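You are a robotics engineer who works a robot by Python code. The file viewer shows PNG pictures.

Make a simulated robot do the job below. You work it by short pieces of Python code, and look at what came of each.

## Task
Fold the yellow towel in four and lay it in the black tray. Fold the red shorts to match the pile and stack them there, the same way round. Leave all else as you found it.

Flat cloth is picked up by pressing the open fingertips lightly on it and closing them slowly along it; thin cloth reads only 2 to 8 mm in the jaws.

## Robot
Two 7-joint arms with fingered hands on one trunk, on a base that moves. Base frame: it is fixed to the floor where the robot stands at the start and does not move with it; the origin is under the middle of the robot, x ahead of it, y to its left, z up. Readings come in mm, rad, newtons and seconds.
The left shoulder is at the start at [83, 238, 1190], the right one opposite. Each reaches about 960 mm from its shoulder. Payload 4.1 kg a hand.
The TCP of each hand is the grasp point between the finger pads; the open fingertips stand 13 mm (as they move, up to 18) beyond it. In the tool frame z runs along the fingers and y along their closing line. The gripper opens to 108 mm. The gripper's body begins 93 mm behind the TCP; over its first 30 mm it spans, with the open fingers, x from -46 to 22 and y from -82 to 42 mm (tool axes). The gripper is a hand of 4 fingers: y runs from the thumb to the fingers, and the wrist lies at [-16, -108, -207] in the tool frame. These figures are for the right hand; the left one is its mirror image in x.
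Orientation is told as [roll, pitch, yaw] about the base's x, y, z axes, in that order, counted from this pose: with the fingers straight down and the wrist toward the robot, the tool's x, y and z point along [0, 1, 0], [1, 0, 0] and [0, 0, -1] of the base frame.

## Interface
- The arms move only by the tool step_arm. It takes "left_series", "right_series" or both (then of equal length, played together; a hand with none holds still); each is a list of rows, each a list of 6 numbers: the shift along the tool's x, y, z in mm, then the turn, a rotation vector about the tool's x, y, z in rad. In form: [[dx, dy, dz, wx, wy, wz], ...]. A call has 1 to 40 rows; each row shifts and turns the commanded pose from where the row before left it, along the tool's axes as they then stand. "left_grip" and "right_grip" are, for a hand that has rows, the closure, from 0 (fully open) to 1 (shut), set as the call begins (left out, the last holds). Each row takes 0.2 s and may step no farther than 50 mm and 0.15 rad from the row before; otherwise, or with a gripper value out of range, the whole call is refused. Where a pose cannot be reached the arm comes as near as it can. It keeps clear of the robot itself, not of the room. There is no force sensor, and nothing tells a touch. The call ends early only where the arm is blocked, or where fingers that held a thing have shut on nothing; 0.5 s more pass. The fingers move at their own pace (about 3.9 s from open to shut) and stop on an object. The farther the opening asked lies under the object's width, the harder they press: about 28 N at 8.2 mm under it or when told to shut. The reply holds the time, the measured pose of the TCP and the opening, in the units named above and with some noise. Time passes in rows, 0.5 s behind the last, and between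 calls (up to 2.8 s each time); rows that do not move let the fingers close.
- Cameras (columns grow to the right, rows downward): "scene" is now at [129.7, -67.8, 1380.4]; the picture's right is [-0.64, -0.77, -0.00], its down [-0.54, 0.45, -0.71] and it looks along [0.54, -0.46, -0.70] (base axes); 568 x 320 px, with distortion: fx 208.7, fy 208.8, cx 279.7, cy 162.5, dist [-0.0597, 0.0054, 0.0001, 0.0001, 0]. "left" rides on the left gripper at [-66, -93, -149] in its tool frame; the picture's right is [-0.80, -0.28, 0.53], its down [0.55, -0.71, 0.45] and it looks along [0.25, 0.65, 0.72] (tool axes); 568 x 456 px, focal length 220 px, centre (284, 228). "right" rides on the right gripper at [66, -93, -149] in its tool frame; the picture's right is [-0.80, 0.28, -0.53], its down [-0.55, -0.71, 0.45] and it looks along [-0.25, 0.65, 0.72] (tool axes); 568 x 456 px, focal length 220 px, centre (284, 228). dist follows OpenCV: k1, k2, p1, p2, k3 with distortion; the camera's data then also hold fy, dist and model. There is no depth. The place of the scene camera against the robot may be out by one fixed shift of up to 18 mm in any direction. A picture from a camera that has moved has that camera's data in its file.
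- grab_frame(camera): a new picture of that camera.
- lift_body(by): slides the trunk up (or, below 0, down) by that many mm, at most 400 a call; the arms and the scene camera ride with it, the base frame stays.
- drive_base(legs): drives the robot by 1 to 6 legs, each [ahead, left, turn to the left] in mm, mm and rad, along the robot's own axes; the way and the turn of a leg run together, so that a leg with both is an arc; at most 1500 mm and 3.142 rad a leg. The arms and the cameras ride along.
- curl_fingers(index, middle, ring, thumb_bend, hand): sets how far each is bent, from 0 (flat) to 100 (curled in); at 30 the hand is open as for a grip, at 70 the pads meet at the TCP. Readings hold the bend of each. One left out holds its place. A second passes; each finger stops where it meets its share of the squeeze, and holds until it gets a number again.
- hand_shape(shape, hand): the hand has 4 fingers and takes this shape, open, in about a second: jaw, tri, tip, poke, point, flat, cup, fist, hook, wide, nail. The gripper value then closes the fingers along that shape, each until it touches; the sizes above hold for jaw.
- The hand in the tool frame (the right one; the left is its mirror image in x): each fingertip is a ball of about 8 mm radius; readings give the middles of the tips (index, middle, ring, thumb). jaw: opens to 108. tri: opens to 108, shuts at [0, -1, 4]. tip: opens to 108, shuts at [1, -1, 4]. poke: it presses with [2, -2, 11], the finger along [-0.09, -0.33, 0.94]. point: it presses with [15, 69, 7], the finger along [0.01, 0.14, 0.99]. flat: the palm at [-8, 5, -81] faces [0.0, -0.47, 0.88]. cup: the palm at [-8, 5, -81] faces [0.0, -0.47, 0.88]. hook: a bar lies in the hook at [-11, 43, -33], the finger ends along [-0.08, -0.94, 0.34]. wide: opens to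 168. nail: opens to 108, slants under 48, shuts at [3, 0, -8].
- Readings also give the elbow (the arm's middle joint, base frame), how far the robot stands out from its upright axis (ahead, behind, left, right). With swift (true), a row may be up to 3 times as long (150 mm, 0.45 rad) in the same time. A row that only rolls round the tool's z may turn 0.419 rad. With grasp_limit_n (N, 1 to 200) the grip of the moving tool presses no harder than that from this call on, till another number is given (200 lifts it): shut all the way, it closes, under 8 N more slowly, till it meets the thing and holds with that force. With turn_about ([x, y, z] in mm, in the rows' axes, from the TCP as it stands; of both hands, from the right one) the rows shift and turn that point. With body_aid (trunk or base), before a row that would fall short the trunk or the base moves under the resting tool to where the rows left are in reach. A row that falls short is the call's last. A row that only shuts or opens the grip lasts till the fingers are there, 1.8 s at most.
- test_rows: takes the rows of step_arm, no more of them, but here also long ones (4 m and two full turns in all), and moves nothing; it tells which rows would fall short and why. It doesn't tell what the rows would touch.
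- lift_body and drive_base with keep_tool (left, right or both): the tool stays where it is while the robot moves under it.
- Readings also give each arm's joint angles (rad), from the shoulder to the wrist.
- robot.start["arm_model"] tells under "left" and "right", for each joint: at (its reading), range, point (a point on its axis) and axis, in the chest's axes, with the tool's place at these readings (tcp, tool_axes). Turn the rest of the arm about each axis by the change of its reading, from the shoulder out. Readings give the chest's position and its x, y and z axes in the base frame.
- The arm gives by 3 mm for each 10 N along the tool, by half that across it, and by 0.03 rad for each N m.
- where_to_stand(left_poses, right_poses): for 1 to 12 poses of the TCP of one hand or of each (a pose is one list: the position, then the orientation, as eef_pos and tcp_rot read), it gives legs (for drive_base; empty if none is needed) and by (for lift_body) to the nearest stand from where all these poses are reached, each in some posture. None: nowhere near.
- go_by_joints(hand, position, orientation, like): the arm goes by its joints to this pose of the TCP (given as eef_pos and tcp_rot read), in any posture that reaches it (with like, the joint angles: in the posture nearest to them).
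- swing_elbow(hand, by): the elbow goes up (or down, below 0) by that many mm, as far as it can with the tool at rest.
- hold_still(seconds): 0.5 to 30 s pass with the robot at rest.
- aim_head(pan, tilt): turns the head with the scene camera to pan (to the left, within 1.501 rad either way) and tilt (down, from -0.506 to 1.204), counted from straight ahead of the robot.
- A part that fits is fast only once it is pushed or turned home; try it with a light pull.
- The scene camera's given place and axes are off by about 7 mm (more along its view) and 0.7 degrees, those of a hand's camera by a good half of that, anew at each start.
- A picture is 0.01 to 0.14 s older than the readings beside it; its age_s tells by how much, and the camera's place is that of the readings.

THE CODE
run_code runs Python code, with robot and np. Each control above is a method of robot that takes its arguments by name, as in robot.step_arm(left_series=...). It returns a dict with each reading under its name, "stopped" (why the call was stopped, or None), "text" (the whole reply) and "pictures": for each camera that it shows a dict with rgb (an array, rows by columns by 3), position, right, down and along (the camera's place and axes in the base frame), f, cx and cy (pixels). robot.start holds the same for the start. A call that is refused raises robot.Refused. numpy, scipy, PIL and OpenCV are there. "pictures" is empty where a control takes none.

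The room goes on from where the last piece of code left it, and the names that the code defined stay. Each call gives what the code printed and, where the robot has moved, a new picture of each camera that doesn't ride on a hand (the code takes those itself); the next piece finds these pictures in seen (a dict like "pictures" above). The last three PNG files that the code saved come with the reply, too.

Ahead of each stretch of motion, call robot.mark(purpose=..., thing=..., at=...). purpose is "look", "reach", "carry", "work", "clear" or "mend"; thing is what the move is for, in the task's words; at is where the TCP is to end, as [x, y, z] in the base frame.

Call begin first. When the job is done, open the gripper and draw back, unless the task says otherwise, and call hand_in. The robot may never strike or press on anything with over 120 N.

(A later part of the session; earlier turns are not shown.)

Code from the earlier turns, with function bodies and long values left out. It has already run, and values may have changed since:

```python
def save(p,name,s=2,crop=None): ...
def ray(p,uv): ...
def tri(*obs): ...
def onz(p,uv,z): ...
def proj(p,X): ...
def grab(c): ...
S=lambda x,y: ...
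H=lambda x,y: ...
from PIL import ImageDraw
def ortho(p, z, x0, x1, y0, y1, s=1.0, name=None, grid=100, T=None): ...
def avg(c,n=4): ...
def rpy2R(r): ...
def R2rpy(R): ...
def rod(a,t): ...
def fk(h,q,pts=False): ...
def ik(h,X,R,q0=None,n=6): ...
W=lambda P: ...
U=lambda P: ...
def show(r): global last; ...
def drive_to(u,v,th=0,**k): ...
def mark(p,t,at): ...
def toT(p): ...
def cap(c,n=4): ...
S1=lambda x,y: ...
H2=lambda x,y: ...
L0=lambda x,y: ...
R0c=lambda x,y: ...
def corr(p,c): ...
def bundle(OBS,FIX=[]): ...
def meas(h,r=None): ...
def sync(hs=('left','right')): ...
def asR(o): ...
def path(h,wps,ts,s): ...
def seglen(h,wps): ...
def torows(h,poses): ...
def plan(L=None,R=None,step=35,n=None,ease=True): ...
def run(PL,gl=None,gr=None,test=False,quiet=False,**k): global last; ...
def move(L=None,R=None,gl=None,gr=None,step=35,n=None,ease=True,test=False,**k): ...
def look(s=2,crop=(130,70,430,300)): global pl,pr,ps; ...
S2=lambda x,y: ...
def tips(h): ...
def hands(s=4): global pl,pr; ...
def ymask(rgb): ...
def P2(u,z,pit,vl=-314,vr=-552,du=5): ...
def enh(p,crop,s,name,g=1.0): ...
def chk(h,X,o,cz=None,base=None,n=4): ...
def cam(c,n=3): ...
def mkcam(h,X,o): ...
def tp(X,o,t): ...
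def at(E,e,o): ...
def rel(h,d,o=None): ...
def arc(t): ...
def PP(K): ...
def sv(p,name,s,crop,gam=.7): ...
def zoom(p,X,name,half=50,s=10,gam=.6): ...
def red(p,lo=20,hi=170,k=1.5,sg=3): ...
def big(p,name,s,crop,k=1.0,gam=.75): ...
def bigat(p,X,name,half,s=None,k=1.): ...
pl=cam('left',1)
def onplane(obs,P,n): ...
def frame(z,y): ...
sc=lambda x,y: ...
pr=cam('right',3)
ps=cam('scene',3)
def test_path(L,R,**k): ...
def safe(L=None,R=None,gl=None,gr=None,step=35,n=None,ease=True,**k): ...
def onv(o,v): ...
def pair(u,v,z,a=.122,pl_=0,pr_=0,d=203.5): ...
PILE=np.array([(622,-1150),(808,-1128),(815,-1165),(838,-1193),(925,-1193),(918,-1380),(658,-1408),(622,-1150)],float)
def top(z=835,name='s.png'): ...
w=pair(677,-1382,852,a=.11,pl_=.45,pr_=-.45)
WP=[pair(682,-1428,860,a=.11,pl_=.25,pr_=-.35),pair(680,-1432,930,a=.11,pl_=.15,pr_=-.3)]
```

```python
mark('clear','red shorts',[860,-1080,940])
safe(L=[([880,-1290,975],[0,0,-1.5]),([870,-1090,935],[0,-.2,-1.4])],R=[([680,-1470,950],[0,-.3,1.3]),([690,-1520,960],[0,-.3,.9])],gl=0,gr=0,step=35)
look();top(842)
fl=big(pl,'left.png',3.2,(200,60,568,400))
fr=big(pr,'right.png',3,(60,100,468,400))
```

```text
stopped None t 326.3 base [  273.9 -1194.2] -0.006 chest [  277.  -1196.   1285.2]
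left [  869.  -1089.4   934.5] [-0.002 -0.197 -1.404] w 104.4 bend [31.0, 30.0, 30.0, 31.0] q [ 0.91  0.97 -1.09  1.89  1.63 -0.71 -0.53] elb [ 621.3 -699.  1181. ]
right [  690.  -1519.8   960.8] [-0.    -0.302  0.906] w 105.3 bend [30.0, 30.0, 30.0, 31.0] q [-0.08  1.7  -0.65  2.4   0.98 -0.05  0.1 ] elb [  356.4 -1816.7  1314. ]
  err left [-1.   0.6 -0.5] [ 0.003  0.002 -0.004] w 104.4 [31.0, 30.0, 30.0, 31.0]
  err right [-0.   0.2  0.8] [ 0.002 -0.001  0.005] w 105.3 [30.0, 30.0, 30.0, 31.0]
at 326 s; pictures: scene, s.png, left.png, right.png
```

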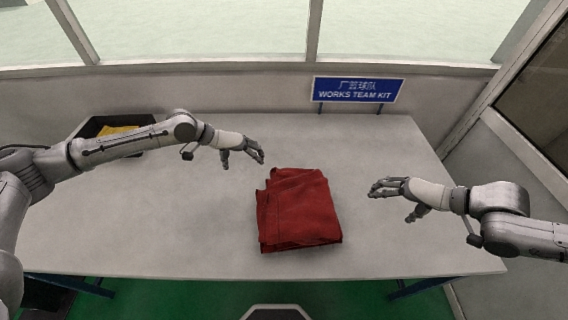

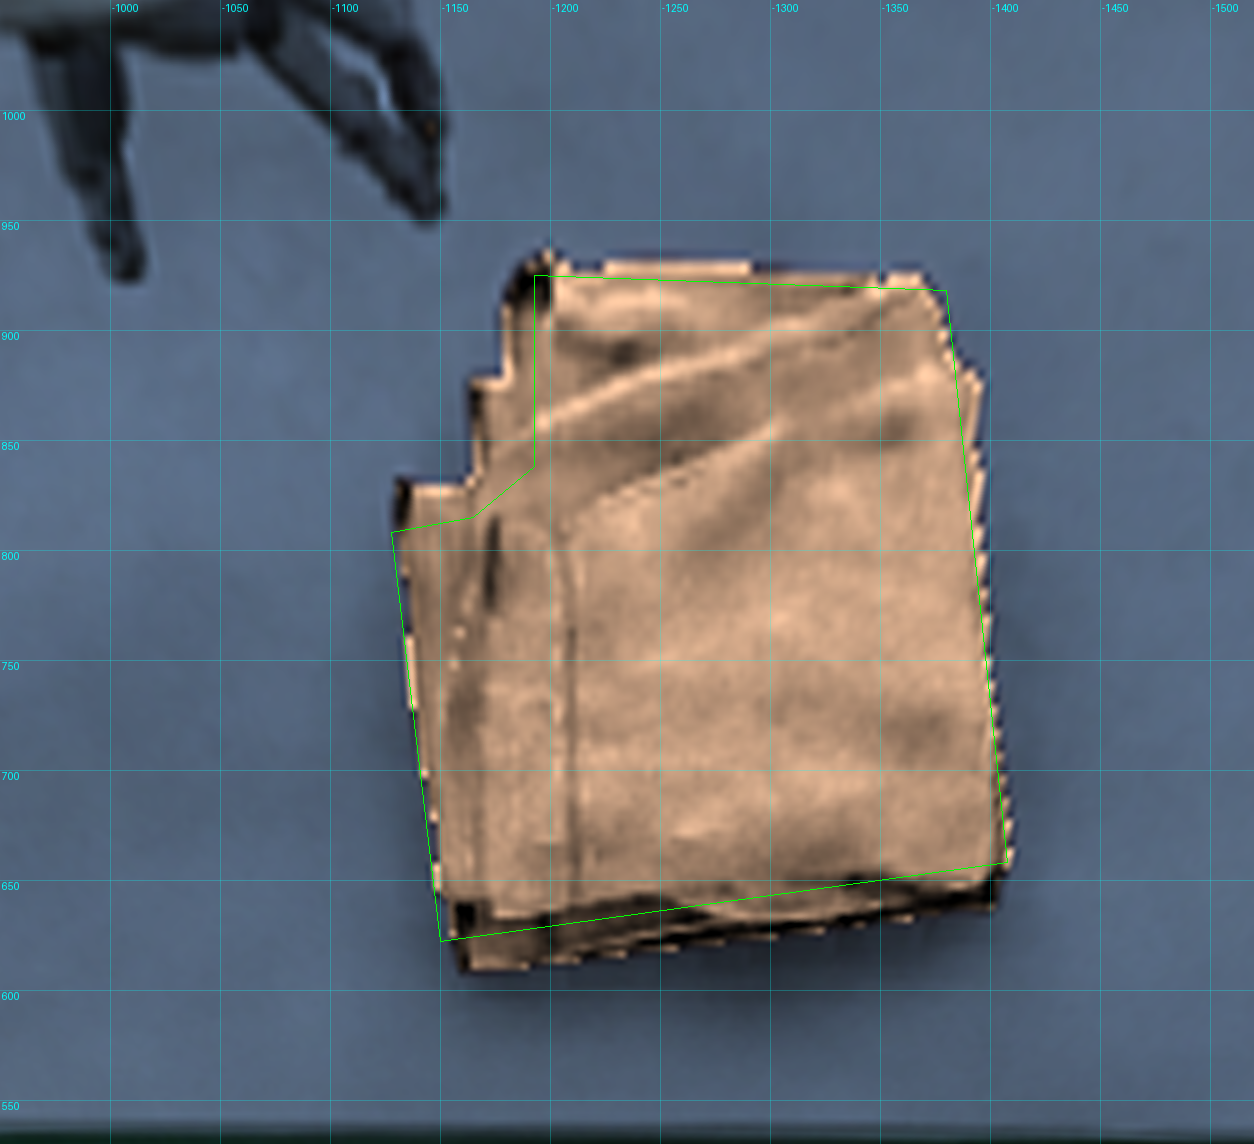

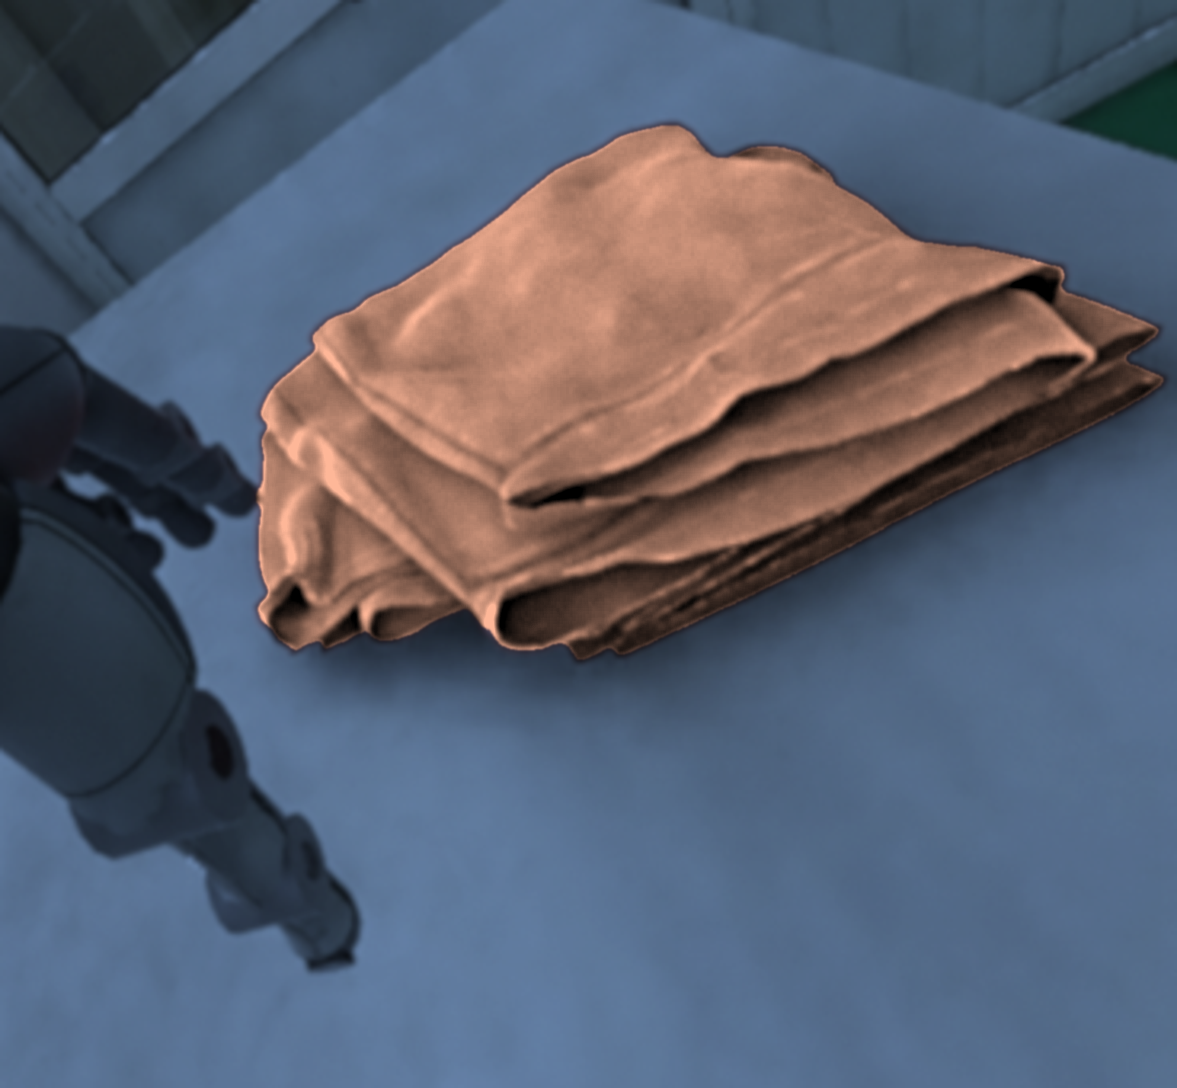

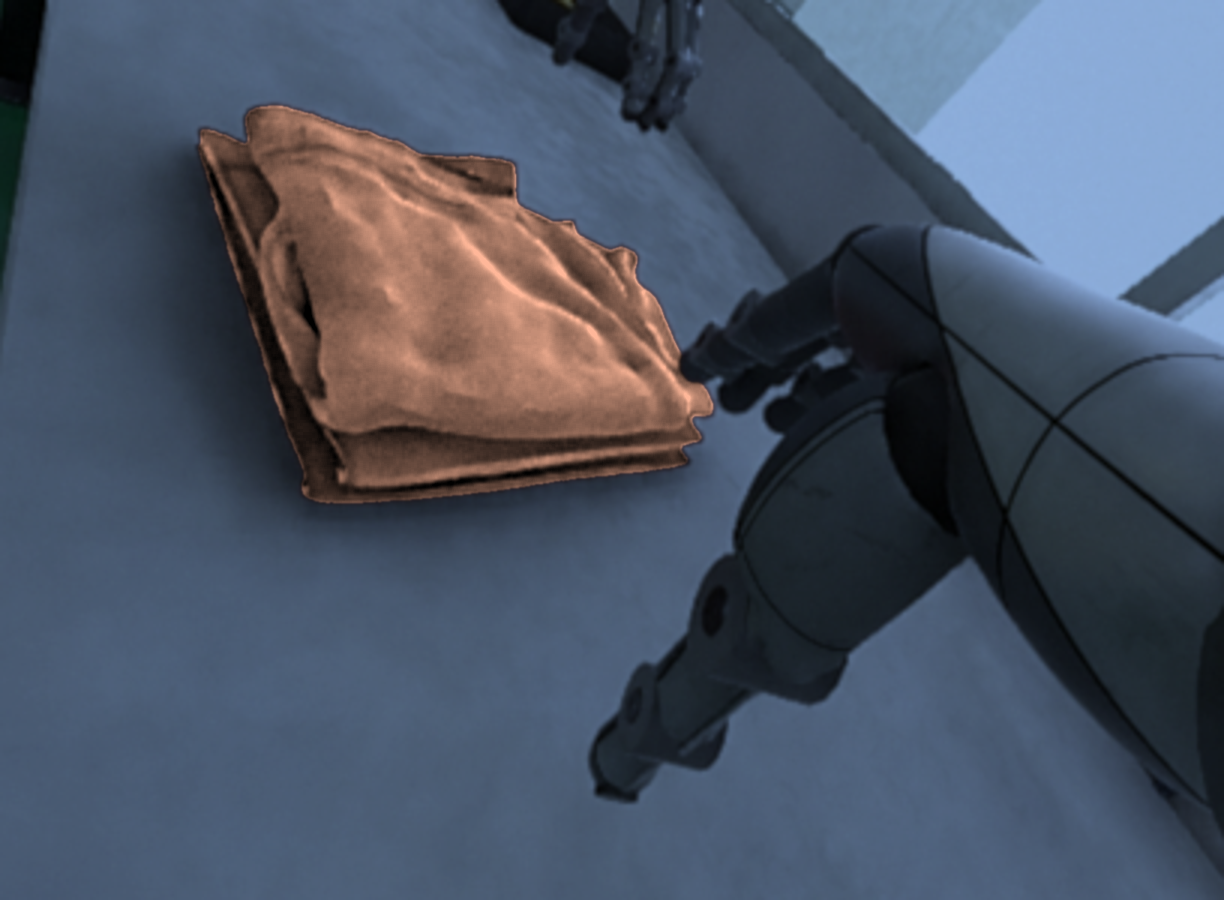

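```python
def S(u,v,z=842): return (ps,proj(ps,np.array([u,v,z],float)))
print('W-',tri(fl(503,497),S(815,-1173)))
print('W+',tri(fl(495,625),S(832,-1131),fr(514,163)))
print('H-',tri(fl(365,625),S(877,-1166),fr(572,222)))
print('H+',tri(fl(262,612),S(930,-1193),fr(632,250)))
print('waist c back',tri(fl(1095,353),S(640,-1149)),'front',tri(fl(1062,275),S(634,-1175)))
print('crease top near',tri(fl(675,126),fr(345,425)),'far outer',tri(fl(318,338),fr(688,415)),'far inner',tri(fl(265,410),fr(712,408)))
print('pile corner',tri(fl(1158,330),fr(203,130)))
sv(pl,'left.png',4,(250,80,568,290),.8)
sv(ps,'s.png',4,(50,90,380,270),.8)
```

```text
W- (array([  800.4, -1174.7,   866.4]), [0.9, 0.9])
W+ (array([  820.7, -1131.2,   857.2]), [1.2, 2.0, 2.1])
H- (array([  874. , -1165.7,   843.8]), [1.1, 1.4, 2.6])
H+ (array([  921.4, -1193. ,   851.3]), [0.6, 0.8, 1.3])
waist c back (array([  641.1, -1148.9,   839.2]), [0.2, 0.2]) front (array([  631.9, -1174.9,   846.9]), [0.6, 0.6])
crease top near (array([  649.3, -1396.8,   843.5]), [4.0, 4.0]) far outer (array([  865.7, -1387. ,   857.8]), [0.3, 0.3]) far inner (array([  916.2, -1366.3,   845.3]), [0.3, 0.3])
pile corner (array([  615.7, -1161.8,   820.9]), [0.1, 0.1])
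at 326 s; pictures: left.png, s.png
```

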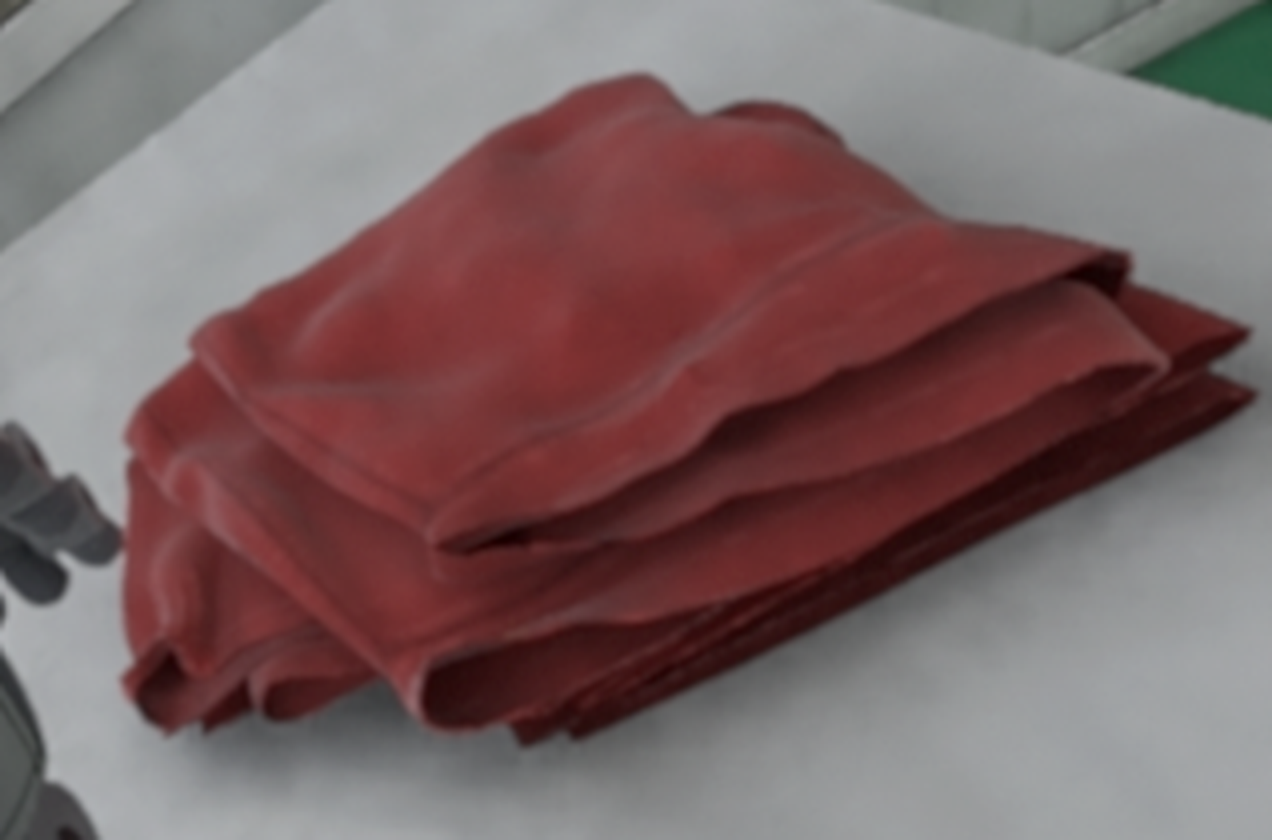

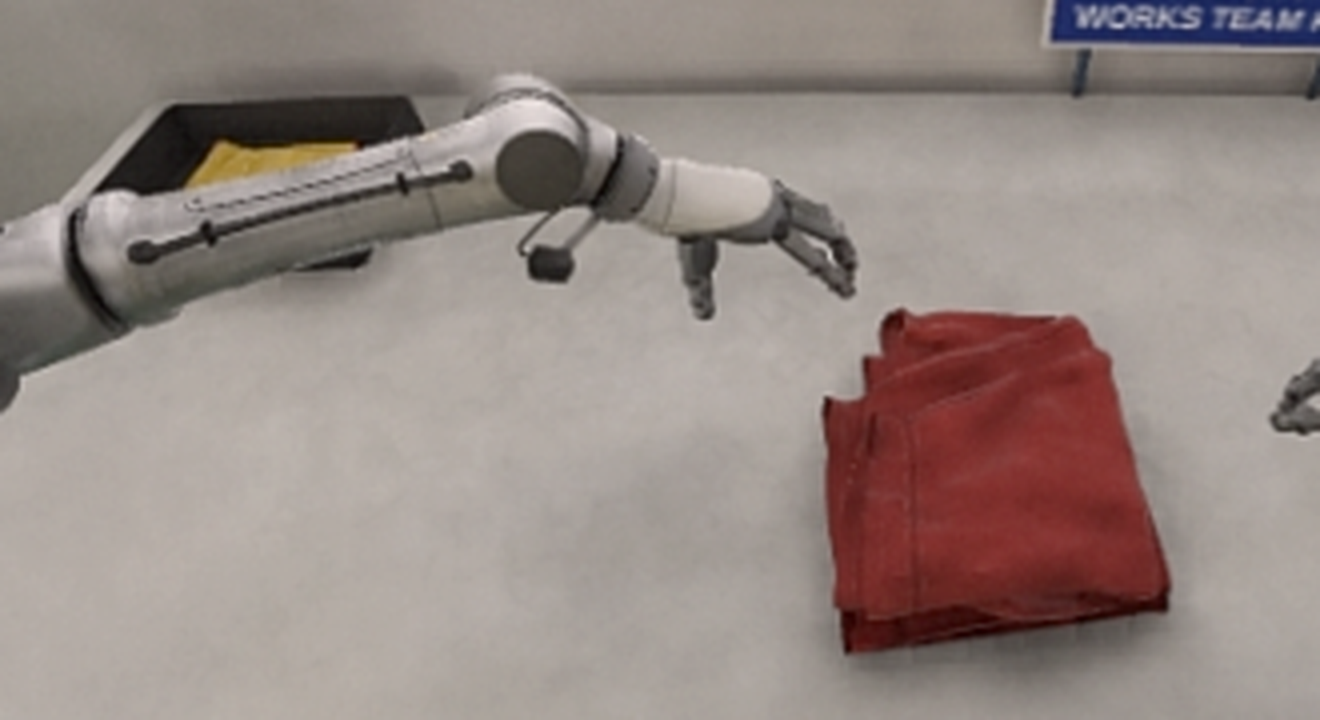

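```python
mark('clear','red shorts',[740,-950,970])
safe(L=[([740,-950,970],[0,-.3,-.9])],step=35)
look(crop=(50,90,380,270))
top(845,'right.png')
```

```text
stopped None t 329.0 base [  273.9 -1194.2] -0.006 chest [  275.6 -1195.2  1285.2]
left [ 740.2 -948.7  969.5] [-0.004 -0.3   -0.9  ] w 104.4 bend [31.0, 30.0, 30.0, 31.0] q [ 0.19  1.43 -0.74  2.4   0.78 -0.38  0.33] elb [ 405.9 -581.8 1219. ]
right [  689.4 -1518.4   960.9] [ 0.    -0.3    0.906] w 105.3 bend [30.0, 30.0, 30.0, 31.0] q [-0.08  1.7  -0.65  2.4   0.97 -0.06  0.1 ] elb [  357.5 -1817.6  1312. ]
  err left [ 0.2  1.3 -0.5] [-0.002  0.003 -0.002] w 104.4 [31.0, 30.0, 30.0, 31.0]
at 329 s; pictures: scene, s.png, left.png, right.png
```

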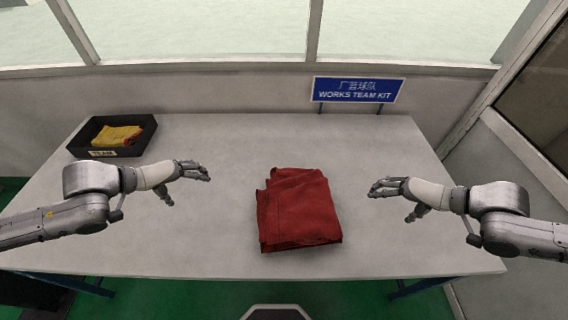

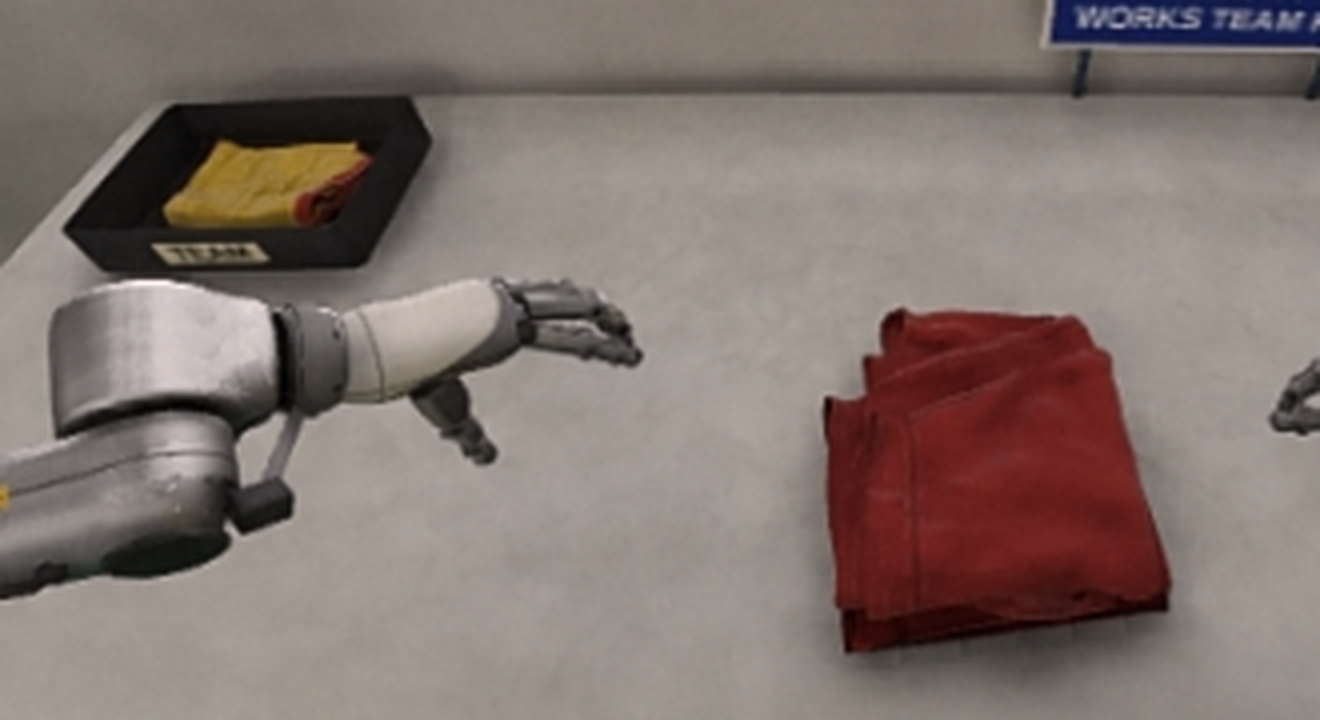

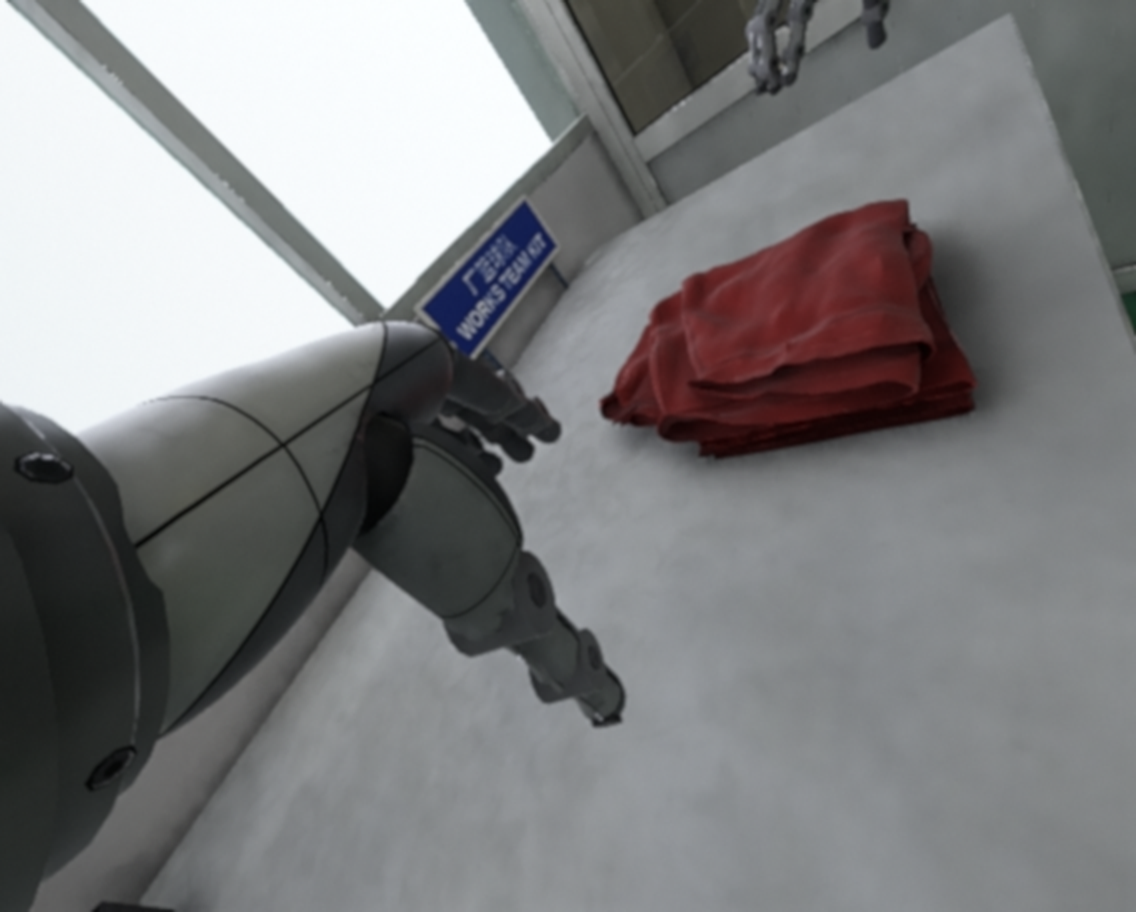

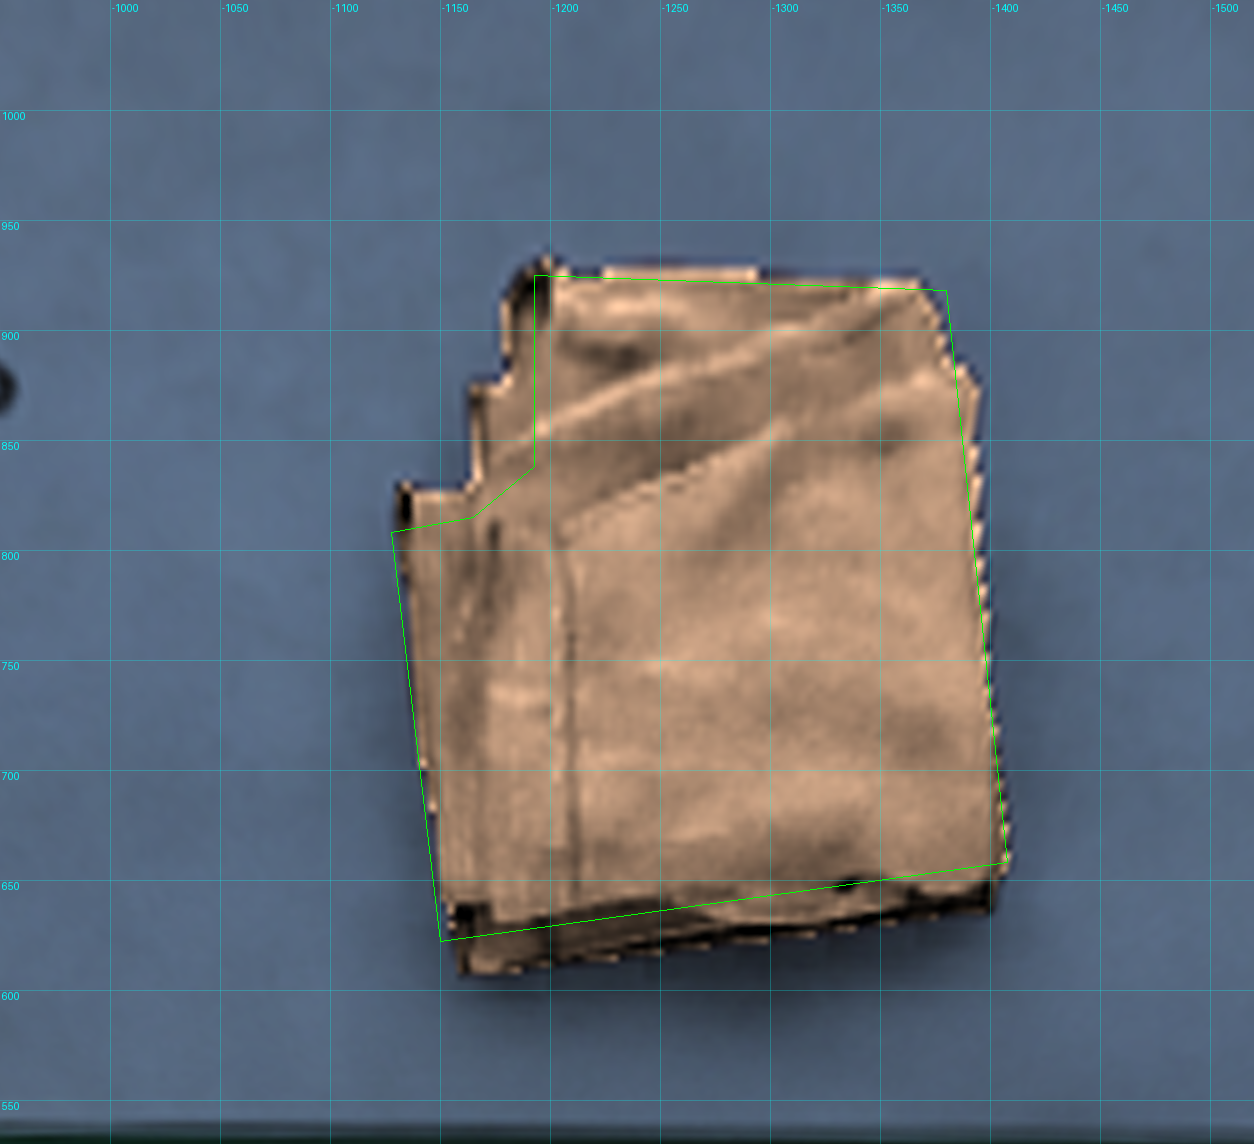

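Request:
hand_in()

```text
Handed in.
```

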